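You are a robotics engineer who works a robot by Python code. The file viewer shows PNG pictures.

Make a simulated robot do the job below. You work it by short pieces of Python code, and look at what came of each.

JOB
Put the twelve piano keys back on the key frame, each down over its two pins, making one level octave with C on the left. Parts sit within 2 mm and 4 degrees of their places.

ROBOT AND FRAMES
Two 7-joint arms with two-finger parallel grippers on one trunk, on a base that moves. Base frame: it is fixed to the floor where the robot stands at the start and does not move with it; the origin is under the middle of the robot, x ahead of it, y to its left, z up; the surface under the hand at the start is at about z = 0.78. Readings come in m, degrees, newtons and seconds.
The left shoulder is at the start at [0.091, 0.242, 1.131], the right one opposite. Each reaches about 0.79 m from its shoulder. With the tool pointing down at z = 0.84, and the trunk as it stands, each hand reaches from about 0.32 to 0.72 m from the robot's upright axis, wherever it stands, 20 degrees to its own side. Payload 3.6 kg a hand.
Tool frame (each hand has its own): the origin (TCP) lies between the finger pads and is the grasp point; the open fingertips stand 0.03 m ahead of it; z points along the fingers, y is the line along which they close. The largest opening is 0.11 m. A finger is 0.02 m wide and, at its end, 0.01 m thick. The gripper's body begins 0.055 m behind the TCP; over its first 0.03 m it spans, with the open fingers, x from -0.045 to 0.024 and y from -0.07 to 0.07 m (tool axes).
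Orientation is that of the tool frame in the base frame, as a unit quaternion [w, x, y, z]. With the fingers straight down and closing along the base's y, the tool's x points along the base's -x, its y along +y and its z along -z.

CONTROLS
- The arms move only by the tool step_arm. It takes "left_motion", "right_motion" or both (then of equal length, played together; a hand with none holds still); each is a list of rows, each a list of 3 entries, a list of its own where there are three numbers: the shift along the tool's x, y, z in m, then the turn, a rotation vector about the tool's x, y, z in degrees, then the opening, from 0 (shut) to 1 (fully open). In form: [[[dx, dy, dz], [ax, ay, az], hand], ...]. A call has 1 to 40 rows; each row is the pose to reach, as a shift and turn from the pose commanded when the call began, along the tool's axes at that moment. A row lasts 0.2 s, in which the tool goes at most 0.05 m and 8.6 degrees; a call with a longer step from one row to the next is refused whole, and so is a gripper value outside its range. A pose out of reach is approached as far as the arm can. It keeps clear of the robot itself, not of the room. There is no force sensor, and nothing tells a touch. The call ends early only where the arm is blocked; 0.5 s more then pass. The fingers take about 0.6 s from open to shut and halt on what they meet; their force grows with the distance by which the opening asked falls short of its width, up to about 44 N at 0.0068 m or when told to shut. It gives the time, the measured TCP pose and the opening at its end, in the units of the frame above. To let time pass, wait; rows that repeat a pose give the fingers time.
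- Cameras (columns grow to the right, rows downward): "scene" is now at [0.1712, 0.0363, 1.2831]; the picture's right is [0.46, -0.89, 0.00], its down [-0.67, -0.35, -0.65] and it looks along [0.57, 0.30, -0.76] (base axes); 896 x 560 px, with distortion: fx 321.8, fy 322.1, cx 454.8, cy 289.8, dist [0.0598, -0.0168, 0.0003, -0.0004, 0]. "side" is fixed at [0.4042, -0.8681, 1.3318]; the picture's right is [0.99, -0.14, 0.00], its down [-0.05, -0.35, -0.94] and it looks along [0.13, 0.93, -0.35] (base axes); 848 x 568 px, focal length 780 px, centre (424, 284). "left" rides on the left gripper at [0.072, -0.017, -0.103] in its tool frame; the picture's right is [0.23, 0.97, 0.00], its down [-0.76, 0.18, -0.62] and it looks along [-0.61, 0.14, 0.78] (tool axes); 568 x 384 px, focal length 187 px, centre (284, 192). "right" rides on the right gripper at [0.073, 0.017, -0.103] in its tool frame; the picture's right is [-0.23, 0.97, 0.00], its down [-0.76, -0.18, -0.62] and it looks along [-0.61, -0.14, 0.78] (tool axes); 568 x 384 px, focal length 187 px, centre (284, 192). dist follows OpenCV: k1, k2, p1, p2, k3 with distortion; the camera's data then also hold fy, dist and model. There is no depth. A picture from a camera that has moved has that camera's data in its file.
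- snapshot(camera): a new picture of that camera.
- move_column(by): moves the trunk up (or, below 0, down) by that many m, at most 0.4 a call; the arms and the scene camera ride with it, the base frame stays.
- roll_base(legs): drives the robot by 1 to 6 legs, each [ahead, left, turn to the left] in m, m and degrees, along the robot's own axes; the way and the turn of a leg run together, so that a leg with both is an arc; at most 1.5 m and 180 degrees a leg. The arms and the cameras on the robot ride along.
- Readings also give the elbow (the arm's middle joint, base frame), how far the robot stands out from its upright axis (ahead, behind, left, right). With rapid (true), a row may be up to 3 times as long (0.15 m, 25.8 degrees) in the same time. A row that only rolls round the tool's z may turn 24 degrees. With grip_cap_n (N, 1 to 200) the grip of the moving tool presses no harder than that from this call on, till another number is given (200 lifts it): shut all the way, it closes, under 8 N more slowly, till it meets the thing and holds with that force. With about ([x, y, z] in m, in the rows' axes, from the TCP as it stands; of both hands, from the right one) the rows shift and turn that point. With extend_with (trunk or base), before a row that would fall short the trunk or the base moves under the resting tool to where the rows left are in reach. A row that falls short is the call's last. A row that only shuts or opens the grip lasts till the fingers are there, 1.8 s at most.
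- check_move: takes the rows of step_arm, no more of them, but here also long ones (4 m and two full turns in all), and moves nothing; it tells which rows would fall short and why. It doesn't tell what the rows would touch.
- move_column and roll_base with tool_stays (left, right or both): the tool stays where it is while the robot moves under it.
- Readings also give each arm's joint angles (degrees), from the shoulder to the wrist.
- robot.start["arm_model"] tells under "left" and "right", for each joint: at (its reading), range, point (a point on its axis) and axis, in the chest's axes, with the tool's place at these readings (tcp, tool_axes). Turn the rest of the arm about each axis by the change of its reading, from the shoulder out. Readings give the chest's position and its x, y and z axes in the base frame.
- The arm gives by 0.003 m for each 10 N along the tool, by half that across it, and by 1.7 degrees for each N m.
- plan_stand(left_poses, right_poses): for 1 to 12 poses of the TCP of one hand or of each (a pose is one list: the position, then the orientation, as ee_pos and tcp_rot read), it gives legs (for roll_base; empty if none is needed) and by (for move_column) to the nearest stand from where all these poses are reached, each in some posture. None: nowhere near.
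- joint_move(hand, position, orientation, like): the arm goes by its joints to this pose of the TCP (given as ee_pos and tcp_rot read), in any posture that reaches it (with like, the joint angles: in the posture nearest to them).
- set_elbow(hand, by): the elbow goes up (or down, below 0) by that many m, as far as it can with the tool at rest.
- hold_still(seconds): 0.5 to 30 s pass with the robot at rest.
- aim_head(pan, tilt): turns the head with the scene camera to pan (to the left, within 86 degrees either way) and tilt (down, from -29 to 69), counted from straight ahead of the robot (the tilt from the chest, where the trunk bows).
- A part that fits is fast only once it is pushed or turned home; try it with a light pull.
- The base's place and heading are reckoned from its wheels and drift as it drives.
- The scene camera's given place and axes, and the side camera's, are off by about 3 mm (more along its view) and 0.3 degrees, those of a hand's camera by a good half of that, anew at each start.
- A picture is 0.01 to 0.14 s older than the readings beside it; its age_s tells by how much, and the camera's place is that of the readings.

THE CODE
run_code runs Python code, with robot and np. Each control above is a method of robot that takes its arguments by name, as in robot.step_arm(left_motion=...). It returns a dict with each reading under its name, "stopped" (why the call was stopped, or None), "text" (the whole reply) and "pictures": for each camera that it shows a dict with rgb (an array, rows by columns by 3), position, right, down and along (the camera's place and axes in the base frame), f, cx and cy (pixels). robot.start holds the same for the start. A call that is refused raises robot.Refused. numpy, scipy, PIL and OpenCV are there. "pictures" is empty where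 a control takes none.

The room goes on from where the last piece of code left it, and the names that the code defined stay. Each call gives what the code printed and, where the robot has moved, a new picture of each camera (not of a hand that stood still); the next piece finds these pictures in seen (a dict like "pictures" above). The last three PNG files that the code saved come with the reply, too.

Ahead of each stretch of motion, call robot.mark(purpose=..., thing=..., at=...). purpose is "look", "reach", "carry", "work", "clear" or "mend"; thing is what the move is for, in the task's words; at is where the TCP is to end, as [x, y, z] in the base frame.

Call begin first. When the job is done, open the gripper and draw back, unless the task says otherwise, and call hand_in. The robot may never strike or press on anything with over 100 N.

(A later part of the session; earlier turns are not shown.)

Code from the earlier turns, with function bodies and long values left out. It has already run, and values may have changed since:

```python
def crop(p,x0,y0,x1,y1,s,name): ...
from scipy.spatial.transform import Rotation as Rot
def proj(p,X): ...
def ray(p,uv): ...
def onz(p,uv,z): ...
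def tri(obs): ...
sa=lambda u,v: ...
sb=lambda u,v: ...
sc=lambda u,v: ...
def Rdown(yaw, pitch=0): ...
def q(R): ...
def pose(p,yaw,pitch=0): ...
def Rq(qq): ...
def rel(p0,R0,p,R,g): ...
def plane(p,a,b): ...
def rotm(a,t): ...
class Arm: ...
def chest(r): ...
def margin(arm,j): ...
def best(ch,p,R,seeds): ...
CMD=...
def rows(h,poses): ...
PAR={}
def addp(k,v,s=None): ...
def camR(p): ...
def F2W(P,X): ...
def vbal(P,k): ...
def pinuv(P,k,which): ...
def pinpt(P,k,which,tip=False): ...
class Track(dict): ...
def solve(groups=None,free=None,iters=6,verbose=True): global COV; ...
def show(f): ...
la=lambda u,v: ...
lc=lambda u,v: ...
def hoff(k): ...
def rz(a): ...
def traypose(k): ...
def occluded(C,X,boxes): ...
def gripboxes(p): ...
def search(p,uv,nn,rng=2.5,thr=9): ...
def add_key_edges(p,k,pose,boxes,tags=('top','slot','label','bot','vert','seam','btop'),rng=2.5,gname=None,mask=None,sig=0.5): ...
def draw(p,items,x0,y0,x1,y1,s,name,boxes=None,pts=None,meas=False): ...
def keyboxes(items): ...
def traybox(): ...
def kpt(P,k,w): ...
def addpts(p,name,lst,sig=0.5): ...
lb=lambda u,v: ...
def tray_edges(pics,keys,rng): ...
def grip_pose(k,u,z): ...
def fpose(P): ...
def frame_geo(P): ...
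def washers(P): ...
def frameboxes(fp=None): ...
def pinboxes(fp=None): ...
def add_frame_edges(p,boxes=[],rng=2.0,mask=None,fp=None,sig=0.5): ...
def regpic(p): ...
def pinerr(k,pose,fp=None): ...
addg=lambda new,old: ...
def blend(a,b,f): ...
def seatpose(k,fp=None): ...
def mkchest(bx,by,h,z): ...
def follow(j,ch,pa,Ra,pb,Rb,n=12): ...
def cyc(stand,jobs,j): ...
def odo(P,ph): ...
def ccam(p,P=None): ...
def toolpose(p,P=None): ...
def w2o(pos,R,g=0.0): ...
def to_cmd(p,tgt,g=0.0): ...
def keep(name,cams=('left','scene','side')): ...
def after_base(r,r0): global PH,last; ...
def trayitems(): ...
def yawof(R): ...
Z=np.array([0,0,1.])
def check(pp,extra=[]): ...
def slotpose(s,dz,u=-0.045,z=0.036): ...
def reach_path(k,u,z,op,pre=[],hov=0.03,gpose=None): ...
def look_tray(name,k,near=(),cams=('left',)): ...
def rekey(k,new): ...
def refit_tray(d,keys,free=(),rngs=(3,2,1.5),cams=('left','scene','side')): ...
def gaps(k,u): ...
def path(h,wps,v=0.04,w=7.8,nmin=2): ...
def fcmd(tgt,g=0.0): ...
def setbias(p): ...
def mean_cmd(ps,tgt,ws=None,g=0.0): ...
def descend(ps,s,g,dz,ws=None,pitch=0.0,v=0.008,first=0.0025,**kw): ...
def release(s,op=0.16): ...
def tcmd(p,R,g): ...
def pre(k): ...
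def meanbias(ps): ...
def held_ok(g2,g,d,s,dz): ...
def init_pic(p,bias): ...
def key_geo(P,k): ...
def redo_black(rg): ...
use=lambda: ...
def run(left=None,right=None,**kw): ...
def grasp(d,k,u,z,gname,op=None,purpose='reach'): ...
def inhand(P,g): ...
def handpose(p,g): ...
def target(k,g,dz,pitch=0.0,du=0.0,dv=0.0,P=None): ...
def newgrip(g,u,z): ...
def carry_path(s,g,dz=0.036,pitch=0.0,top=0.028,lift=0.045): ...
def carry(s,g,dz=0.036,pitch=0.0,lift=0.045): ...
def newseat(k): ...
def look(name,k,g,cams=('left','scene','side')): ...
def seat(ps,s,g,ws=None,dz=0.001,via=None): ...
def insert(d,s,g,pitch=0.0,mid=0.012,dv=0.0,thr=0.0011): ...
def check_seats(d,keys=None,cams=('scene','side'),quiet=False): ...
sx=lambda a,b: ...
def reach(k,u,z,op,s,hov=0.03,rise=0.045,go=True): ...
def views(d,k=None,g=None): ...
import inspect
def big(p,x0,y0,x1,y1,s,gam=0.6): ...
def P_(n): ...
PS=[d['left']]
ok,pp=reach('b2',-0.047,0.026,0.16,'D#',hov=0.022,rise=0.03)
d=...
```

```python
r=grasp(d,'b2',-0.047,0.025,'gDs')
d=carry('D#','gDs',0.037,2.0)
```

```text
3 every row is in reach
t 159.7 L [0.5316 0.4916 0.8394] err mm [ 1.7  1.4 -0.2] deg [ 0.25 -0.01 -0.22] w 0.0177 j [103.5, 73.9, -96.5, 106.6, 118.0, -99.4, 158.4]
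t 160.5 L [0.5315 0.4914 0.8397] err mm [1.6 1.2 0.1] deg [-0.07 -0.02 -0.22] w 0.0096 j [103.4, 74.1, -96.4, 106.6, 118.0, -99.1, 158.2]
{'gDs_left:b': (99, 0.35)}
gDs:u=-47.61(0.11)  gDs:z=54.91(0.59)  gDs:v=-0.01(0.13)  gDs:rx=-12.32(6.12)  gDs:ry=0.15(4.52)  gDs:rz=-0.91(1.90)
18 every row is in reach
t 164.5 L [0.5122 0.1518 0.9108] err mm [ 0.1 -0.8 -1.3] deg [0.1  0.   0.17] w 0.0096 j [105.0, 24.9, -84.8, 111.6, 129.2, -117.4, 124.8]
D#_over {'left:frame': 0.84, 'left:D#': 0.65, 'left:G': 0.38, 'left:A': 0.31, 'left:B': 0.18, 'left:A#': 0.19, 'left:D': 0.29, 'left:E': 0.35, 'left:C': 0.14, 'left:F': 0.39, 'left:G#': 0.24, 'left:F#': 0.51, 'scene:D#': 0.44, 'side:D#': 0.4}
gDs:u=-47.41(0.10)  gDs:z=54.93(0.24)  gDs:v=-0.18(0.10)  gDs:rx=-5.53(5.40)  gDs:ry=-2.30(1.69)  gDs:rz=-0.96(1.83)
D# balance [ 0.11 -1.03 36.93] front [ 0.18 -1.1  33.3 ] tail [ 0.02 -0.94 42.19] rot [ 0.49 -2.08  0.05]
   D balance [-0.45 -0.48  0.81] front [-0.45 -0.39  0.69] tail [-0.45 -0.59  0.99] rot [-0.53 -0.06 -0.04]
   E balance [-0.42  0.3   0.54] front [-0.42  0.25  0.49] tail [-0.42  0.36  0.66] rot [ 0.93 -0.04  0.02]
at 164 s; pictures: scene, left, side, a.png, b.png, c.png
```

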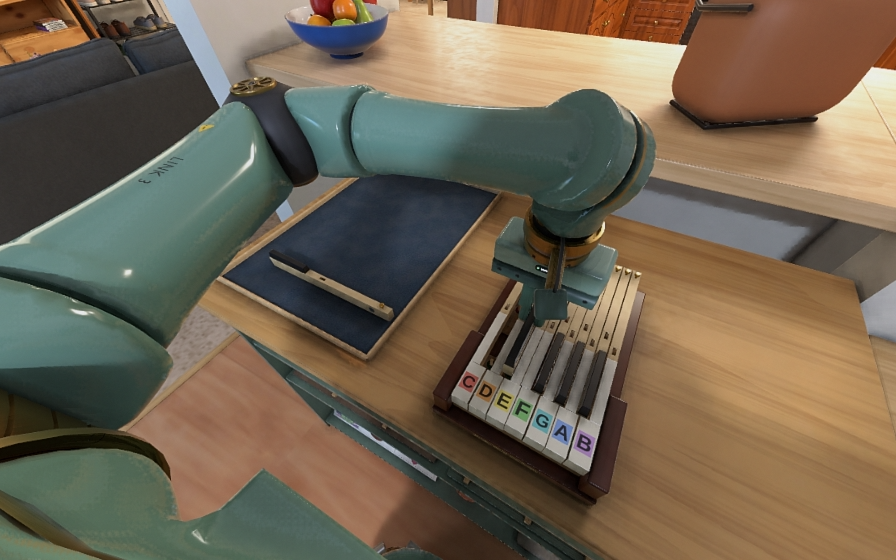

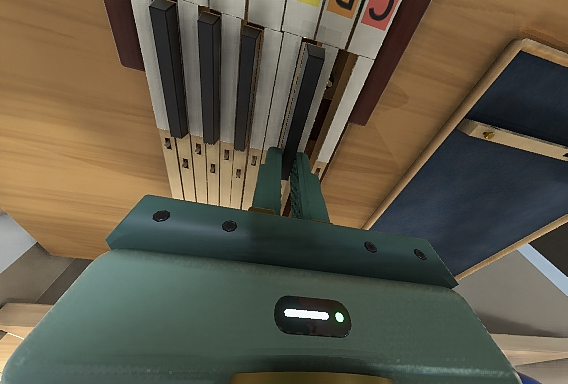

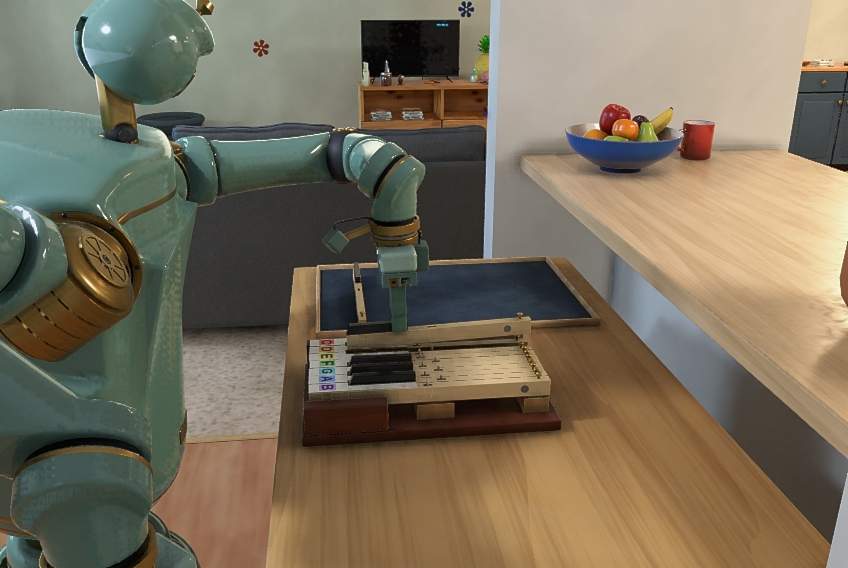

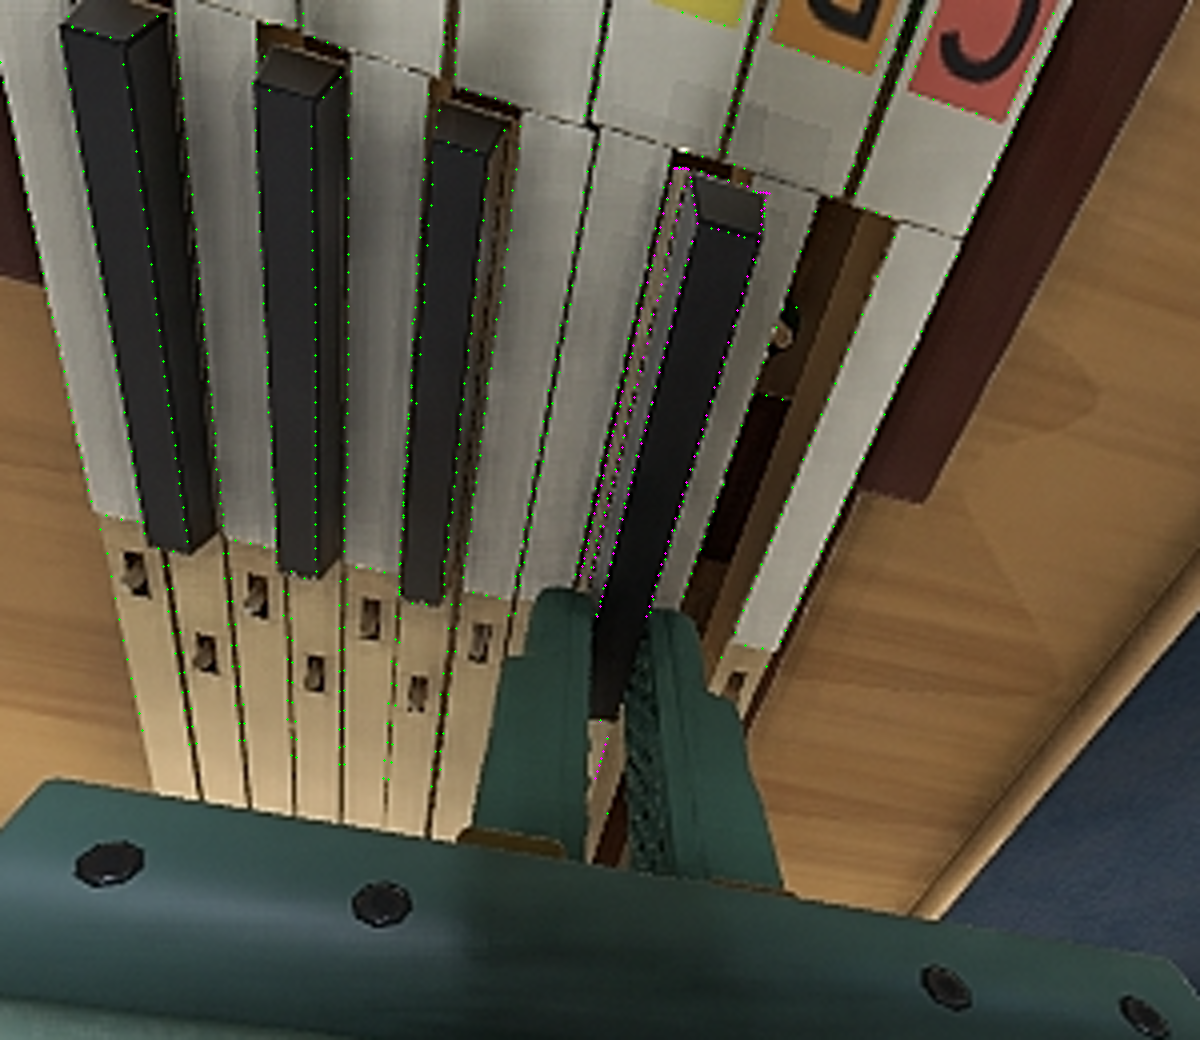

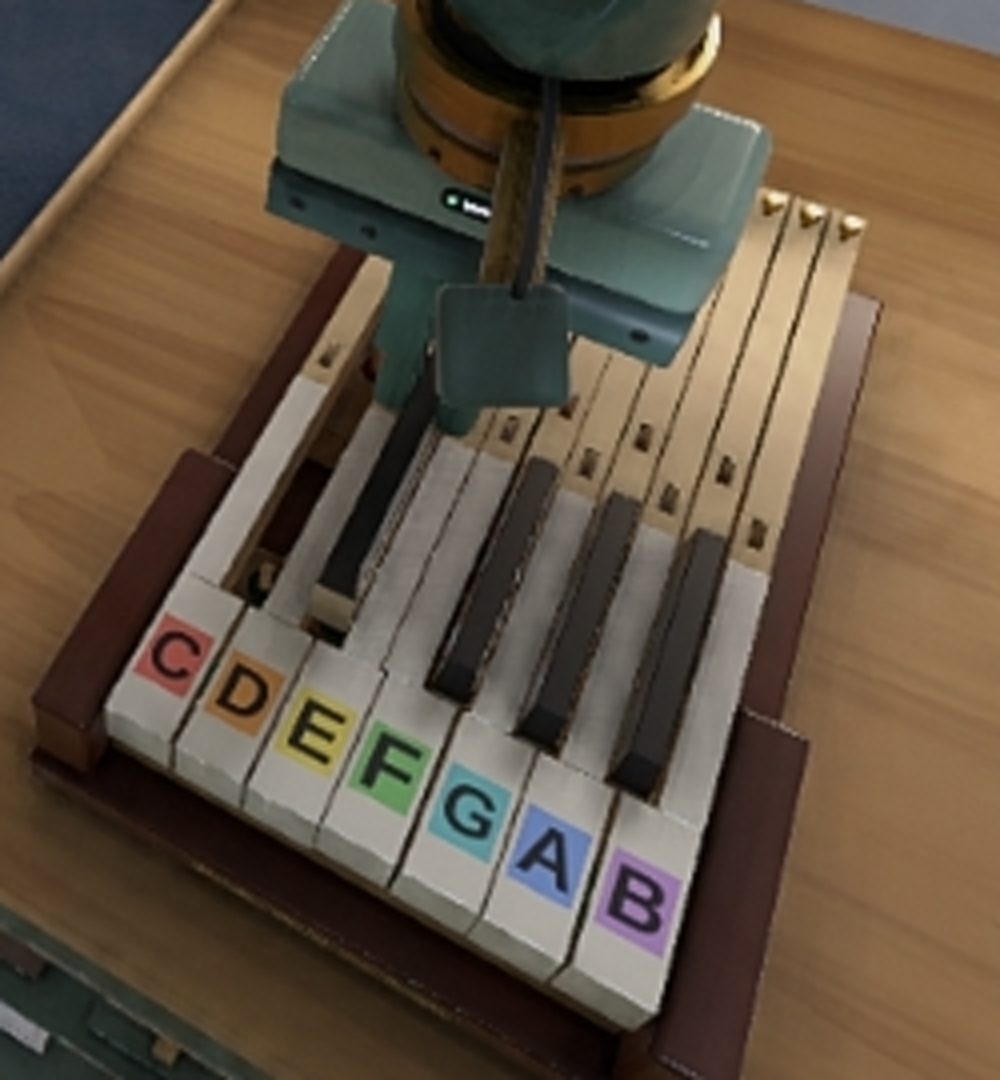

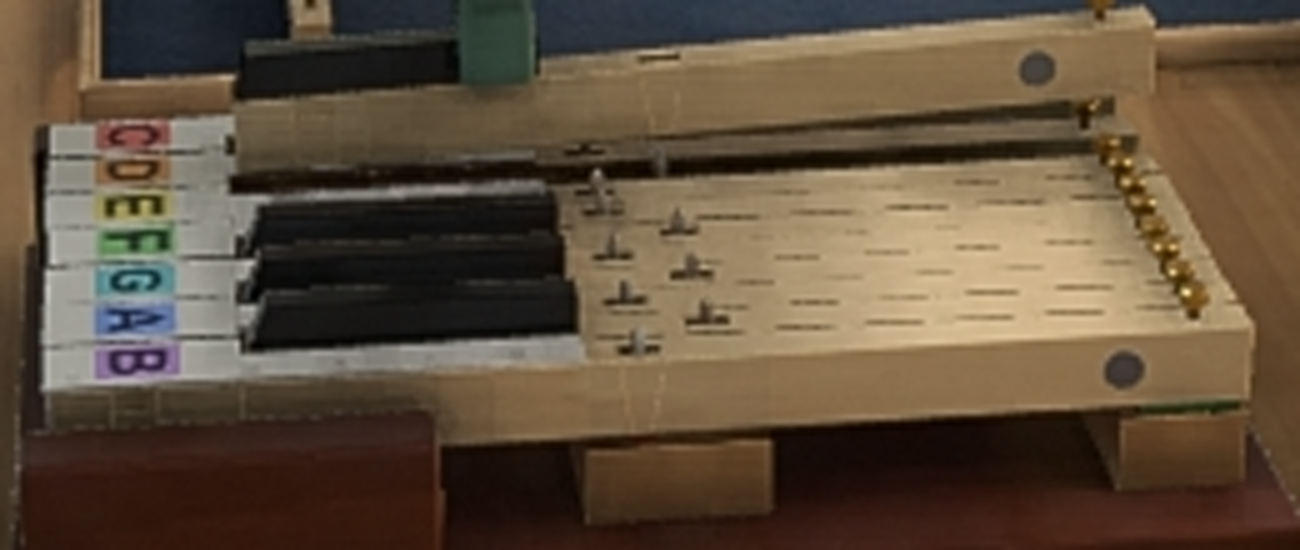

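```python
d,ok,PS=insert(d,'D#','gDs',pitch=2.0,mid=0.016,dv=-0.0001)
if ok:
    d,ok=seat(PS,'D#','gDs',ws=[0.4,0.6],dz=0.0028,via=(0.008,1.5))
views(d,'D#','gDs')
```

```text
D# balance [ 0.11 -1.03 36.93] front [ 0.18 -1.1  33.3 ] tail [ 0.02 -0.94 42.19] rot [ 0.49 -2.08  0.05]
t 165.7 L [0.511  0.1534 0.8919] err mm [-1.2 -0.2  0.7] deg [ 0.1  -0.33 -0.03] w 0.0096 j [100.9, 25.4, -84.0, 112.3, 125.3, -117.5, 124.5]
D#_mid {'left:frame': 0.55, 'left:D#': 0.64, 'left:G': 0.3, 'left:A': 0.27, 'left:B': 0.15, 'left:A#': 0.13, 'left:D': 0.29, 'left:E': 0.36, 'left:C': 0.17, 'left:F': 0.33, 'left:G#': 0.21, 'left:F#': 0.6, 'scene:D#': 0.56, 'side:D#': 0.39}
gDs2:u=-47.44(0.10)  gDs2:z=54.84(0.23)  gDs2:v=-0.07(0.11)  gDs2:rx=-18.67(5.72)  gDs2:ry=-3.16(1.74)  gDs2:rz=-0.68(1.85)
D# balance [ 0.22 -0.51 16.75] front [ 0.3  -0.47 12.76] tail [ 0.11 -0.56 22.54] rot [-0.66 -2.29 -0.03]
   D balance [-0.45 -0.21  0.5 ] front [-0.45 -0.02  0.31] tail [-0.45 -0.43  0.73] rot [ 0.3  -0.08 -0.08]
   E balance [-0.32  0.16  0.44] front [-0.32  0.2   0.36] tail [-0.32  0.1   0.61] rot [ 0.94 -0.06 -0.02]
on pin True
t 166.7 L [0.5157 0.1546 0.8796] err mm [1.6 0.6 0.1] deg [-0.19 -0.06 -0.39] w 0.0096 j [99.1, 25.3, -84.0, 110.3, 125.3, -116.9, 122.0]
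D#_seat {'left:frame': 1.2, 'left:D#': 0.72, 'left:G': 0.32, 'left:A': 0.25, 'left:B': 0.14, 'left:A#': 0.18, 'left:D': 0.35, 'left:E': 0.46, 'left:C': 0.14, 'left:F': 0.34, 'left:G#': 0.2, 'left:F#': 0.71, 'scene:D#': 0.71, 'side:D#': 0.45}
gDs3:u=-47.37(0.11)  gDs3:z=54.57(0.22)  gDs3:v=0.02(0.11)  gDs3:rx=-13.79(5.90)  gDs3:ry=-6.29(1.86)  gDs3:rz=-0.88(1.90)
D# balance [ 0.69 -0.35  3.66] front [0.69 0.13 3.16] tail [ 0.69 -1.05  4.39] rot [-0.83 -0.29 -0.28]
   D balance [-0.46 -0.04  0.52] front [-0.46 -0.26  0.3 ] tail [-0.46  0.22  0.8 ] rot [-0.36 -0.1   0.09]
   E balance [-0.46  0.2   0.5 ] front [-0.46  0.19  0.44] tail [-0.46  0.22  0.63] rot [ 0.81 -0.04  0.  ]
seated True
at 167 s; pictures: scene, left, side, a.png, b.png, c.png
```

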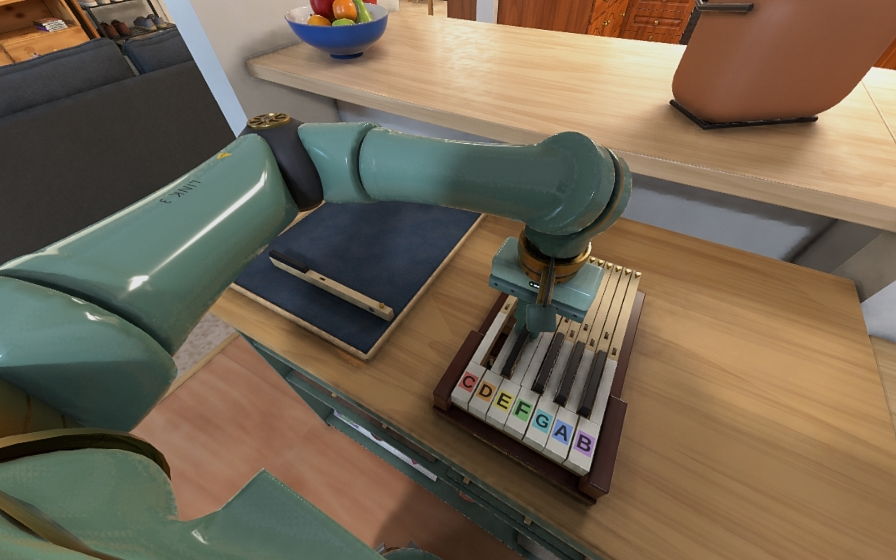

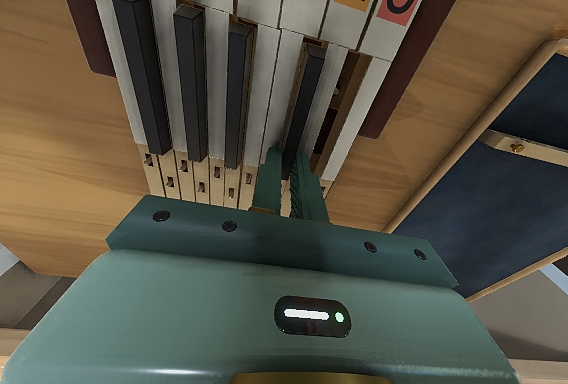

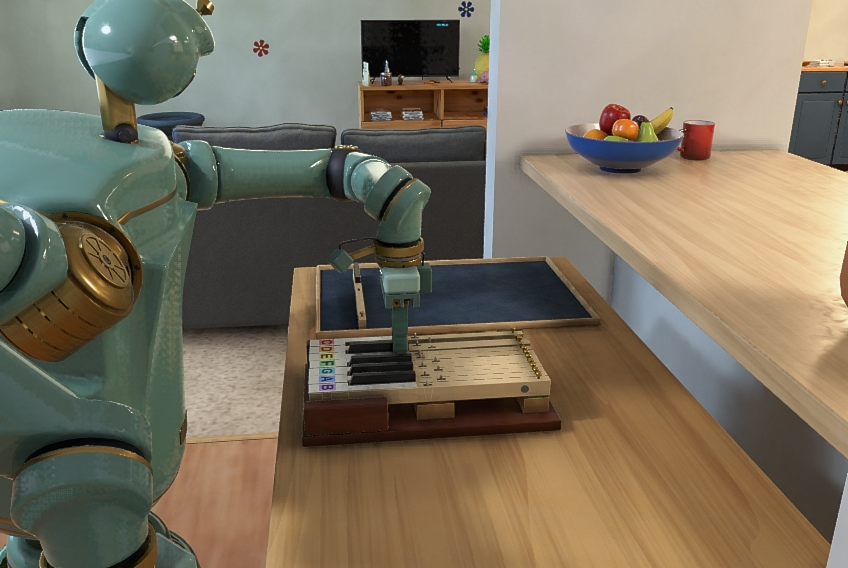

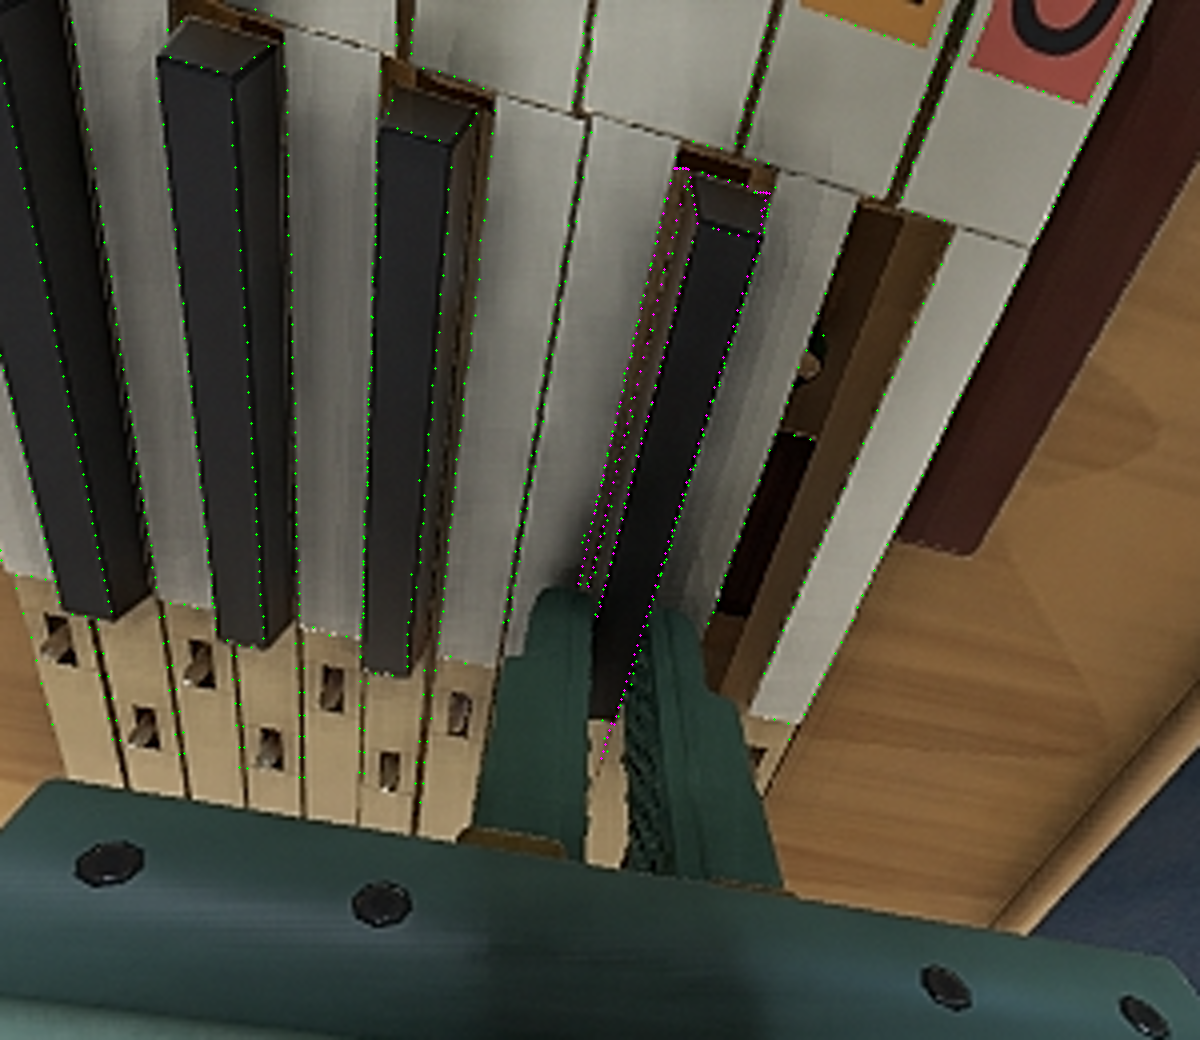

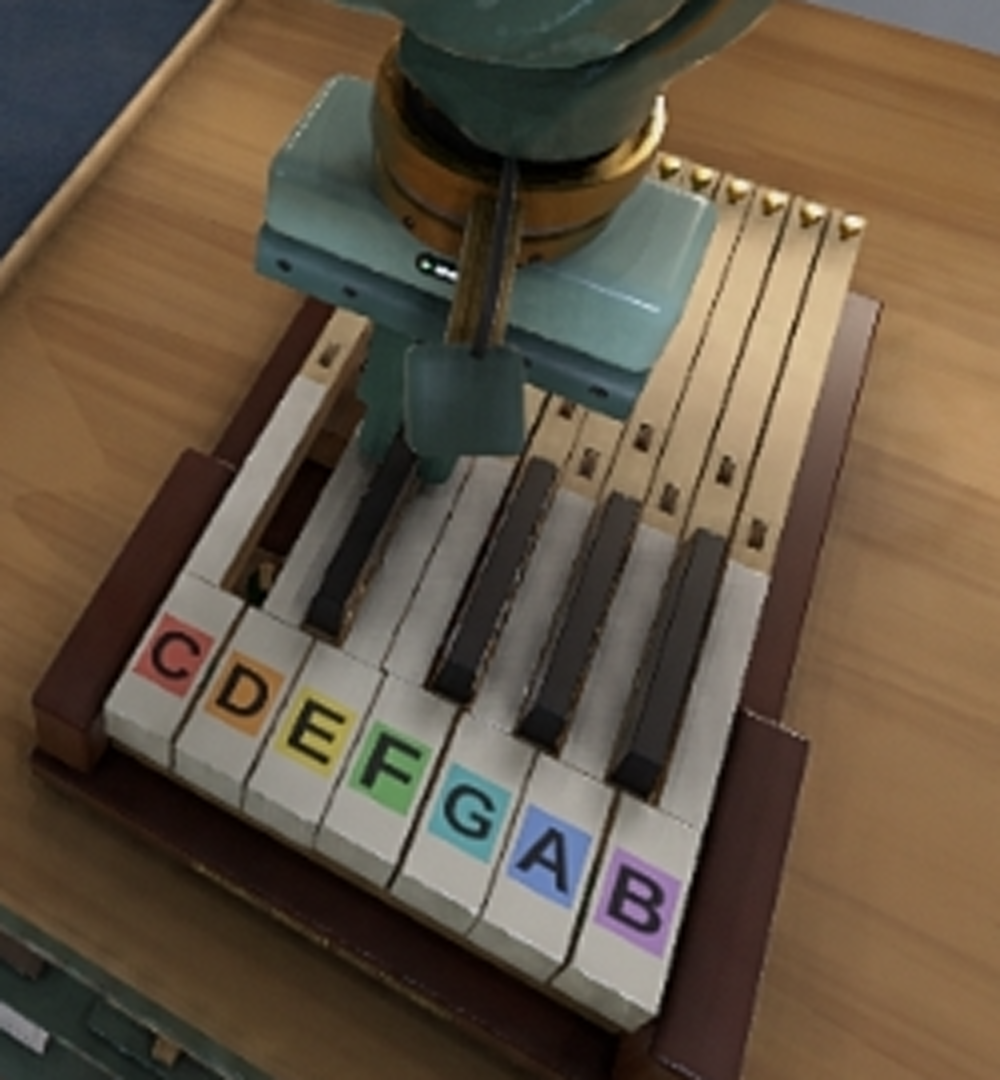

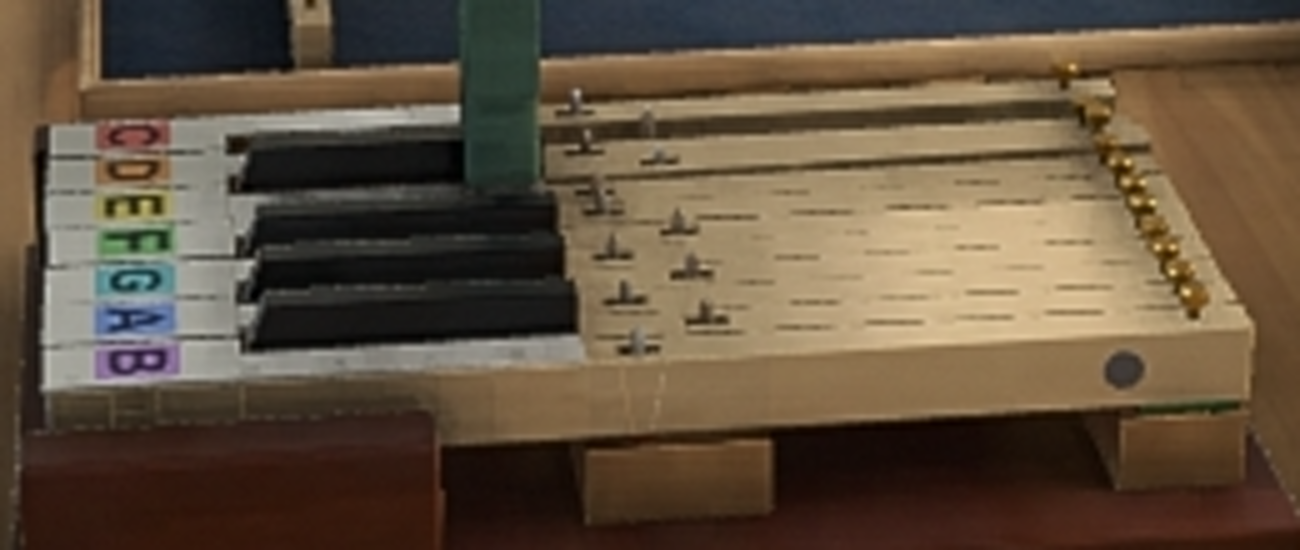

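```python
meanbias(PS+[d['left']])
release('D#',0.14)
ok,pp=reach('b1',-0.047,0.025,0.16,'C#',hov=0.022,rise=0.03,go=False)
print(ok,len(pp))
import types
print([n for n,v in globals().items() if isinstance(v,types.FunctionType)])
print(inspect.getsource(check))
```

```text
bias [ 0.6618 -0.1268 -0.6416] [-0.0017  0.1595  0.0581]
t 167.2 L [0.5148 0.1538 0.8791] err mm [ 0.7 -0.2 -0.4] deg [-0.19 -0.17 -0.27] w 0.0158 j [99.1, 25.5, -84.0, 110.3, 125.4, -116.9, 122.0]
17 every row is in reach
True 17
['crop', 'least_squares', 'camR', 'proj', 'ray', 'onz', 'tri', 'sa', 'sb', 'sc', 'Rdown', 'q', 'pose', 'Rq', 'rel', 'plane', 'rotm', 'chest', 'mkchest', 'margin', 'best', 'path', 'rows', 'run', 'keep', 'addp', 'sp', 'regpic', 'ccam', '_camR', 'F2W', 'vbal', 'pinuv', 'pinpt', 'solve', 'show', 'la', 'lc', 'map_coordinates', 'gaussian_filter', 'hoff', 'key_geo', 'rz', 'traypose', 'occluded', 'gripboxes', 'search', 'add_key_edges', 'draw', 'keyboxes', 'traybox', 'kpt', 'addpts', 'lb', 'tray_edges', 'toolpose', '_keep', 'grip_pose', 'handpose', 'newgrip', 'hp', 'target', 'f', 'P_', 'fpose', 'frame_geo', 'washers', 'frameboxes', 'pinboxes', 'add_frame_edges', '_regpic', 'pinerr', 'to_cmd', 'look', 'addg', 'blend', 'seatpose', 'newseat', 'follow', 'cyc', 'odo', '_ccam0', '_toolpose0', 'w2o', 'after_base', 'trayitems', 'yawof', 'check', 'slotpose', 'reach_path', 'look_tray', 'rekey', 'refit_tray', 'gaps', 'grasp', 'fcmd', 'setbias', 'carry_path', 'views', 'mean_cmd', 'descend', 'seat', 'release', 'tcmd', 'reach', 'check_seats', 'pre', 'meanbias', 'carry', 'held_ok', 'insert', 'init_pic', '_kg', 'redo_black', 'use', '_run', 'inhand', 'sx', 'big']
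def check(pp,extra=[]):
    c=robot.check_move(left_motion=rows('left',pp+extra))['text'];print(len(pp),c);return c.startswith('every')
at 167 s; pictures: scene, left, side
```

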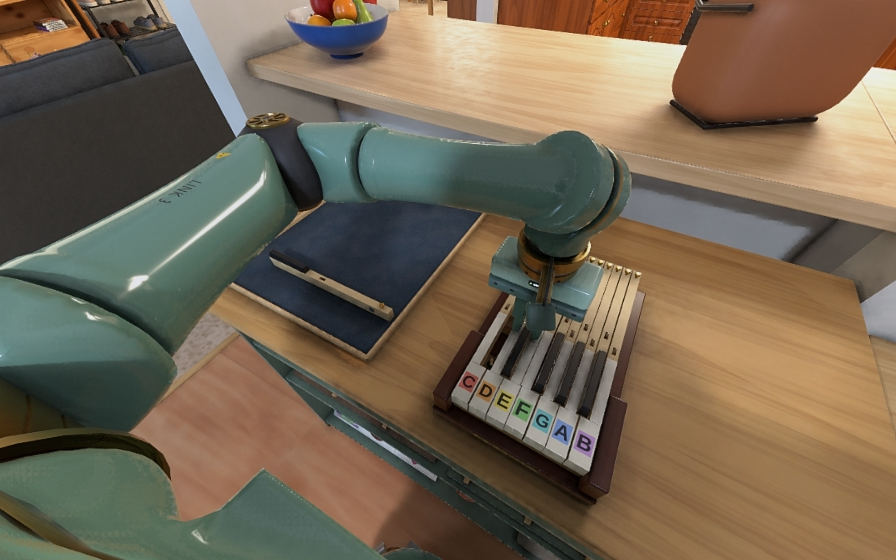

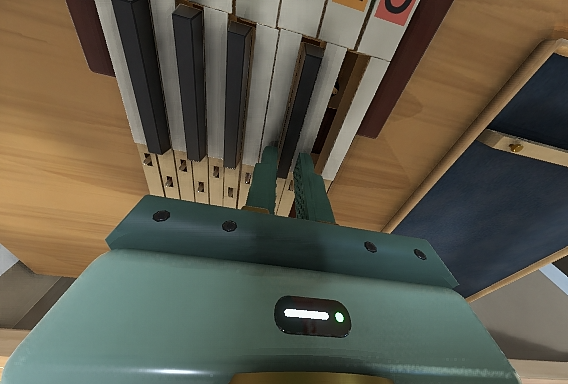

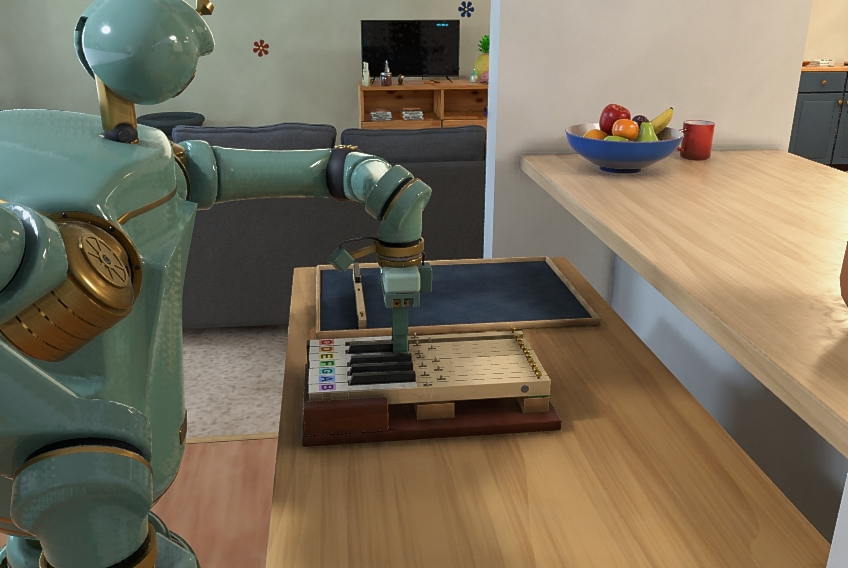

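```python
ok,pp=reach('b1',-0.047,0.025,0.16,'C#',hov=0.022,rise=0.03)
print(ok)
if ok: d=pre('b1')
```

```text
17 every row is in reach
t 170.9 L [0.4781 0.5597 0.8632] err mm [1.6 0.9 0.9] deg [-0.08  0.24 -0.07] w 0.0166 j [64.7, 87.8, -52.4, 110.2, 121.7, -106.7, -35.6]
True
G balance [0.03 0.11 0.32] front [0.03 0.32 0.15] tail [ 0.03 -0.15  0.45] rot [ 1.37 -0.04 -0.09]
A balance [-0.42  0.2   0.32] front [-0.42  0.59  0.36] tail [-0.42 -0.27  0.31] rot [ 1.07  0.   -0.17]
B balance [-0.23 -0.68  1.04] front [-0.21 -0.18  1.08] tail [-0.23 -1.3   1.01] rot [ 0.2   0.01 -0.22]
A# balance [-0.31  0.21  0.76] front [-0.31  0.68  1.12] tail [-0.31 -0.48  0.24] rot [ 1.82  0.2  -0.27]
D balance [-0.35  0.23  0.45] front [-0.35  0.34  0.21] tail [-0.35  0.09  0.73] rot [ 1.18 -0.1  -0.05]
E balance [-0.44  0.14  0.35] front [-0.43  0.33  0.41] tail [-0.44 -0.11  0.33] rot [ 0.65  0.01 -0.09]
C balance [-0.35 -0.15  1.13] front [-0.36  0.28  1.23] tail [-0.35 -0.69  1.08] rot [-0.7   0.02 -0.19]
F balance [0.3  0.16 0.32] front [0.28 0.57 0.34] tail [ 0.3  -0.35  0.17] rot [ 0.91  0.05 -0.18]
G# balance [-0.42 -0.29  0.83] front [-0.42  0.11  1.13] tail [-0.42 -0.87  0.4 ] rot [ 0.23  0.17 -0.23]
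F# balance [-0.07 -0.85  0.83] front [-0.06 -0.17  1.02] tail [-0.07 -1.83  0.56] rot [ 0.37  0.11 -0.39]
D# balance [ 0.22 -0.07  0.67] front [0.22 0.56 0.91] tail [ 0.22 -0.97  0.32] rot [-0.85  0.14 -0.36]
{'b1_pre_scene:frame': (12, 0.53), 'b1_pre_scene:G': (131, 0.67), 'b1_pre_scene:A': (134, 0.58), 'b1_pre_scene:B': (143, 0.36), 'b1_pre_scene:A#': (96, 0.74), 'b1_pre_scene:D': (124, 0.42), 'b1_pre_scene:E': (126, 0.9), 'b1_pre_scene:C': (151, 0.15), 'b1_pre_scene:F': (132, 0.68), 'b1_pre_scene:G#': (117, 1.26), 'b1_pre_scene:F#': (110, 0.4), 'b1_pre_scene:D#': (104, 0.91), 'b1_pre_left:b1': (94, 0.3)}
tool in key axes [-49.39   1.1   78.  ] rot [-0.22 -0.1  -0.04]
at 171 s; pictures: scene, left, side, b.png, c.png, a.png
```

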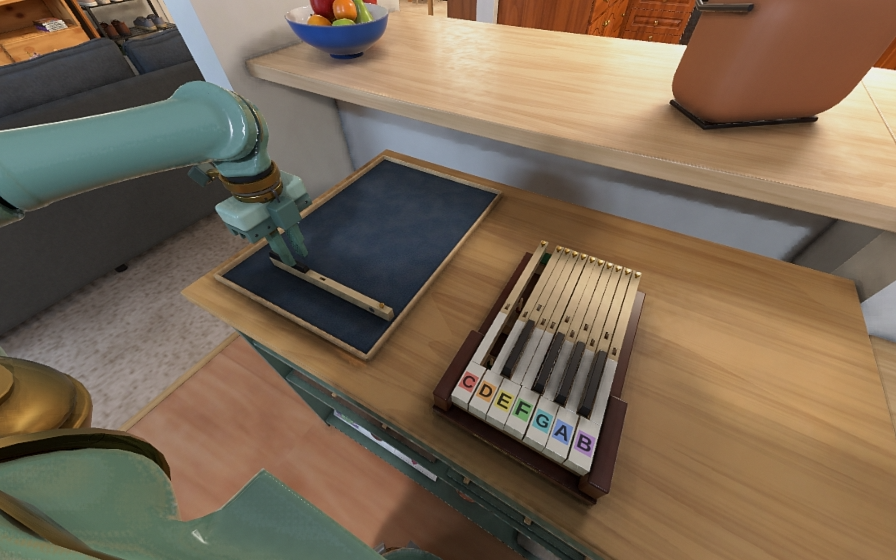

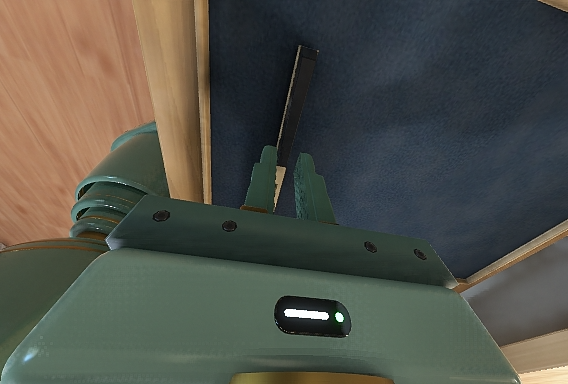

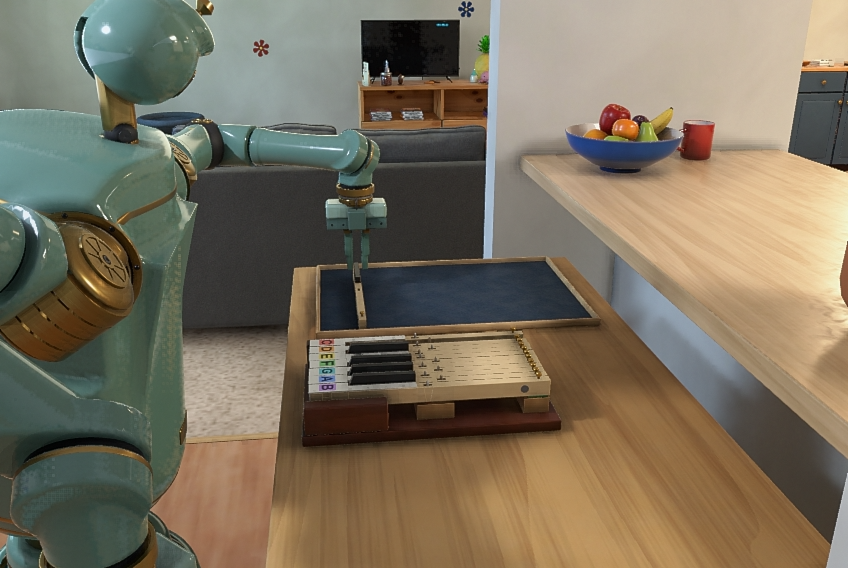

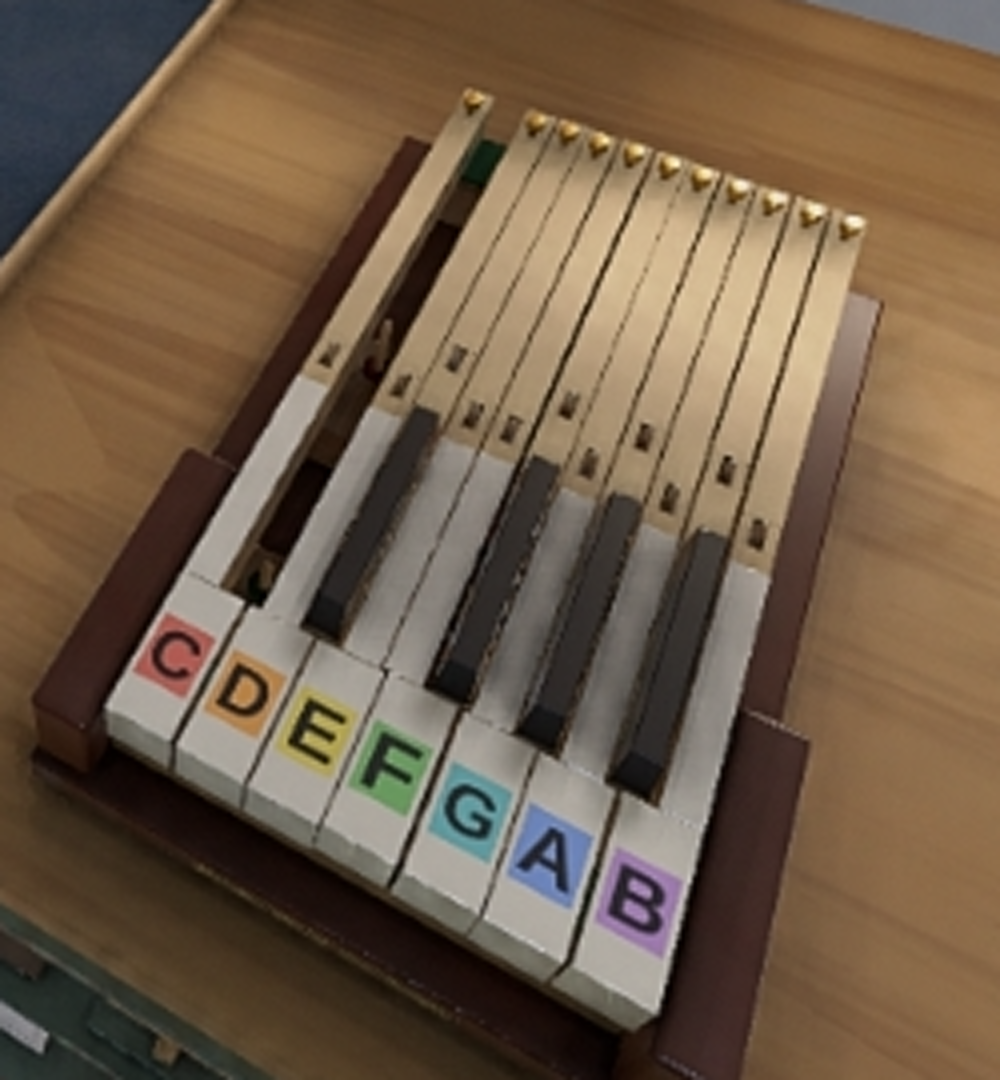

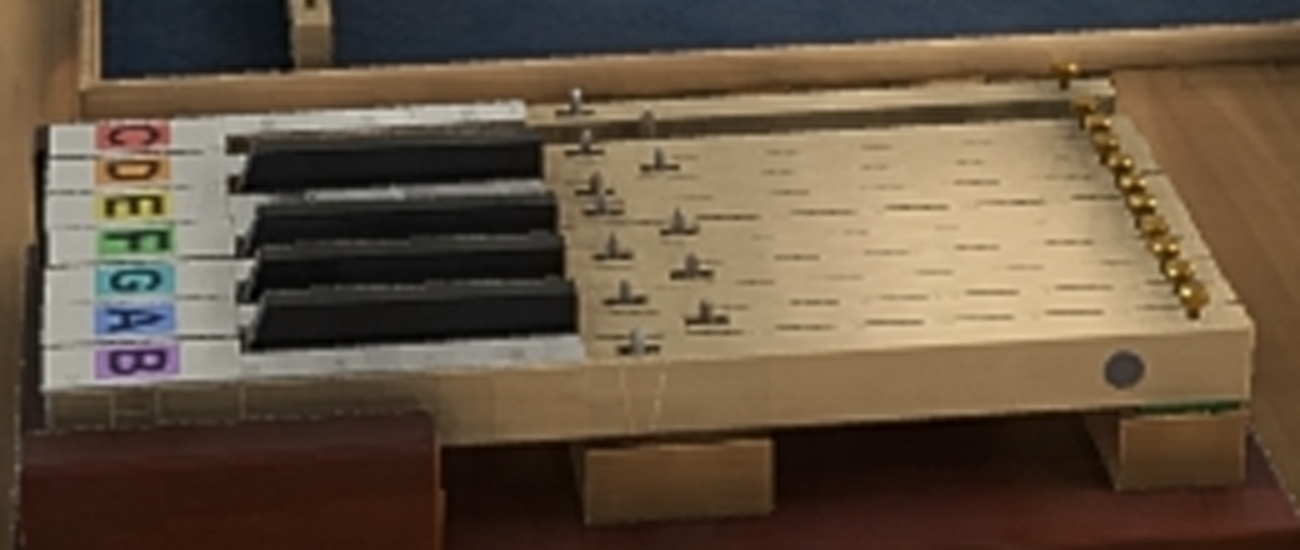

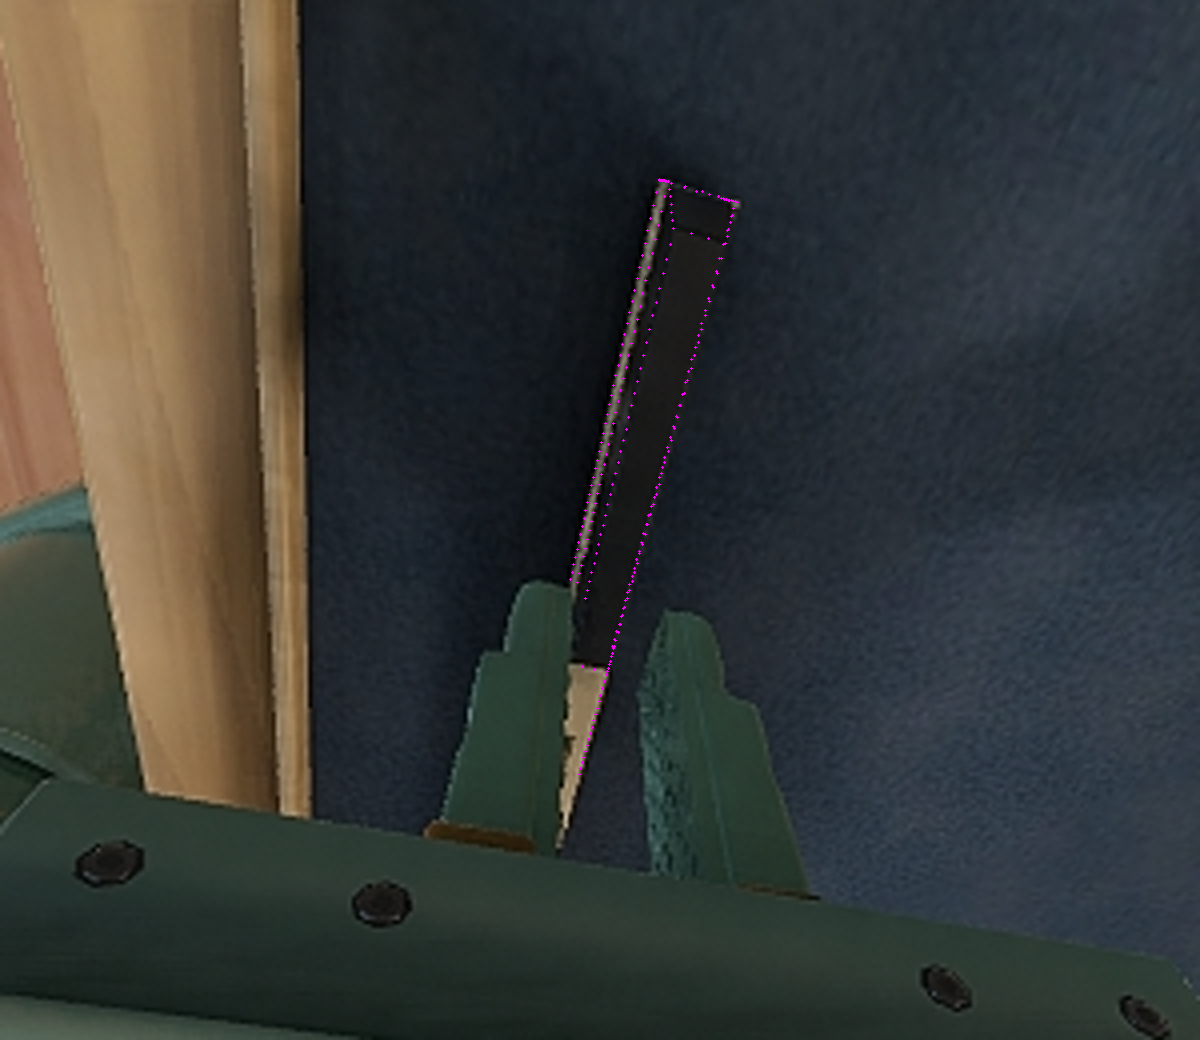

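```python
g,gR=grip_pose('b1',-0.047,0.025);c=to_cmd(d['left'],(g,gR),0.16)
sp_=slotpose('C#',0.037,-0.047,0.055);e=fcmd(sp_);m=Rot.from_rotvec(0.5*(c[1].inv()*e[1]).as_rotvec())
mid=(c[0]+e[0])/2;mid[2]=e[0][2]+0.036
pp=path('left',[(c[0],c[1],0.16),(c[0]+Z*0.045,c[1],0),(mid,c[1]*m,0),(e[0]+Z*0.028,e[1],0),e,(e[0]-Z*0.035,e[1],0)],v=[0.012,0.03,0.044,0.044,0.016,0.02])
print(check(pp))
print(robot.start['arm_model']['left'].keys() if isinstance(robot.start['arm_model']['left'],dict) else None)
am=robot.start['arm_model']['left']
print([j['range'] for j in am['joints']] if 'joints' in am else am)
```

```text
21 every row is in reach
True
dict_keys(['at', 'range', 'point', 'axis', 'slides', 'tcp', 'tool_axes'])
{'at': [-23.03, 82.94, 58.93, 121.48, 160.12, -150.38, 90.07], 'range': [[-66.0, 170.0], [-23.0, 147.0], [-147.0, 147.0], [2.0, 144.0], [-164.0, 164.0], [-164.0, 164.0], [-172.0, 172.0]], 'point': [[0.0194, 0.1734, 0.0002], [0.0194, 0.2415, 0.0002], [0.0149, 0.3344, -0.0103], [0.0279, 0.5542, -0.018], [0.1048, 0.5409, 0.0391], [0.2445, 0.457, 0.1476], [0.2555, 0.457, 0.0937]], 'axis': [[0.0, -1.0, -0.0002], [0.9205, 0.0001, -0.3908], [0.048, -0.9925, 0.1128], [0.5883, -0.0632, -0.8062], [-0.7135, 0.4286, -0.5542], [-0.948, 0.0005, 0.3183], [-0.1985, -0.0003, 0.9801]], 'slides': [False, False, False, False, False, False, False], 'tcp': [0.2823, 0.4571, -0.0386], 'tool_axes': [[-0.9801, -0.0004, -0.1985], [-0.0005, 1.0, 0.0002], [0.1985, 0.0003, -0.9801]]}
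at 171 s; pictures: scene, side
```

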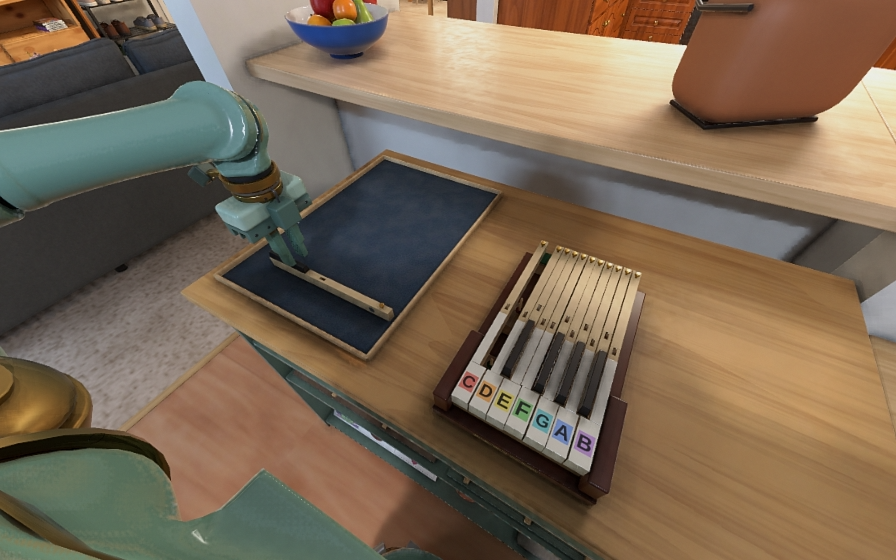

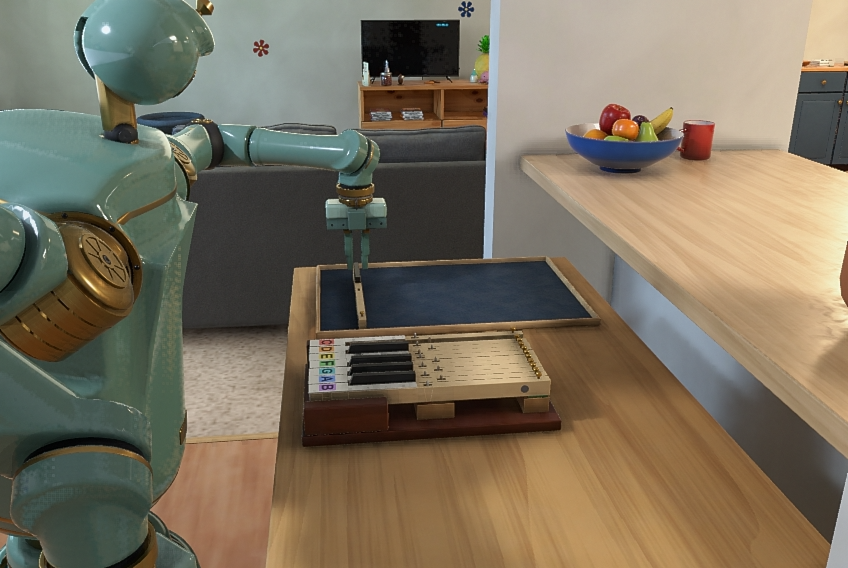

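```python
r=grasp(d,'b1',-0.047,0.025,'gCs')
p0,R0,_=CMD['left'];c=fcmd(target('C#','gCs',0.037,2.0));m=Rot.from_rotvec(0.5*(R0.inv()*c[1]).as_rotvec())
mid=(p0+c[0])/2+np.array([0.01,0,0]);mid[2]=c[0][2]+0.036
pp=path('left',[(p0+Z*0.012,R0,0),(p0+np.array([0.018,-0.01,0.048]),R0,0),(mid,R0*m,0),(c[0]+Z*0.028,c[1],0),c],v=[0.012,0.044,0.044,0.044,0.016])
assert check(pp,[(c[0]-Z*0.037,c[1],0)])
robot.mark(purpose='carry',thing='C# key',at=list(map(float,c[0]-Z*0.035)))
run(pp);d=look('C#_over','C#','gCs');views(d,'C#','gCs')
```

```text
3 every row is in reach
t 172.0 L [0.4768 0.5564 0.8389] err mm [ 1.5 -0.  -0.3] deg [ 0.06  0.06 -0.11] w 0.0166 j [62.0, 87.8, -54.1, 110.8, 116.9, -100.8, -37.5]
t 172.5 L [0.4758 0.556  0.8381] err mm [ 0.5 -0.4 -1.1] deg [0.06 0.06 0.05] w 0.0098 j [62.0, 87.8, -54.1, 111.0, 116.9, -100.7, -37.4]
{'gCs_left:b': (98, 0.4)}
gCs:u=-46.61(0.11)  gCs:z=54.73(0.68)  gCs:v=-0.06(0.14)  gCs:rx=-29.98(6.25)  gCs:ry=-0.89(4.51)  gCs:rz=2.54(1.98)
18 every row is in reach
t 176.5 L [0.5131 0.1821 0.9105] err mm [-0.2  1.5 -1.2] deg [-0.1  -0.03 -0.08] w 0.0098 j [105.7, 29.7, -85.4, 114.0, 129.9, -117.6, 122.2]
C#_over {'left:frame': 1.16, 'left:C#': 0.63, 'left:G': 0.34, 'left:A': 0.29, 'left:B': 0.12, 'left:A#': 0.15, 'left:D': 0.26, 'left:E': 0.39, 'left:C': 0.23, 'left:F': 0.58, 'left:G#': 0.18, 'left:F#': 0.22, 'left:D#': 0.37, 'scene:C#': 0.34, 'side:C#': 0.43}
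gCs:u=-46.63(0.10)  gCs:z=54.57(0.25)  gCs:v=-0.00(0.11)  gCs:rx=-29.35(5.28)  gCs:ry=-0.53(1.72)  gCs:rz=0.30(1.82)
C# balance [ 0.2   0.5  35.91] front [ 0.25  0.8  32.67] tail [ 0.12  0.06 40.62] rot [-0.1  -1.86 -0.17]
   D balance [-0.31  0.04  0.51] front [-0.31  0.17  0.31] tail [-0.31 -0.12  0.72] rot [ 1.28 -0.07 -0.05]
   C balance [-0.27 -0.15  1.02] front [-0.28  0.03  1.08] tail [-0.27 -0.38  1.04] rot [-0.93 -0.01 -0.08]
at 177 s; pictures: scene, left, side, a.png, b.png, c.png
```

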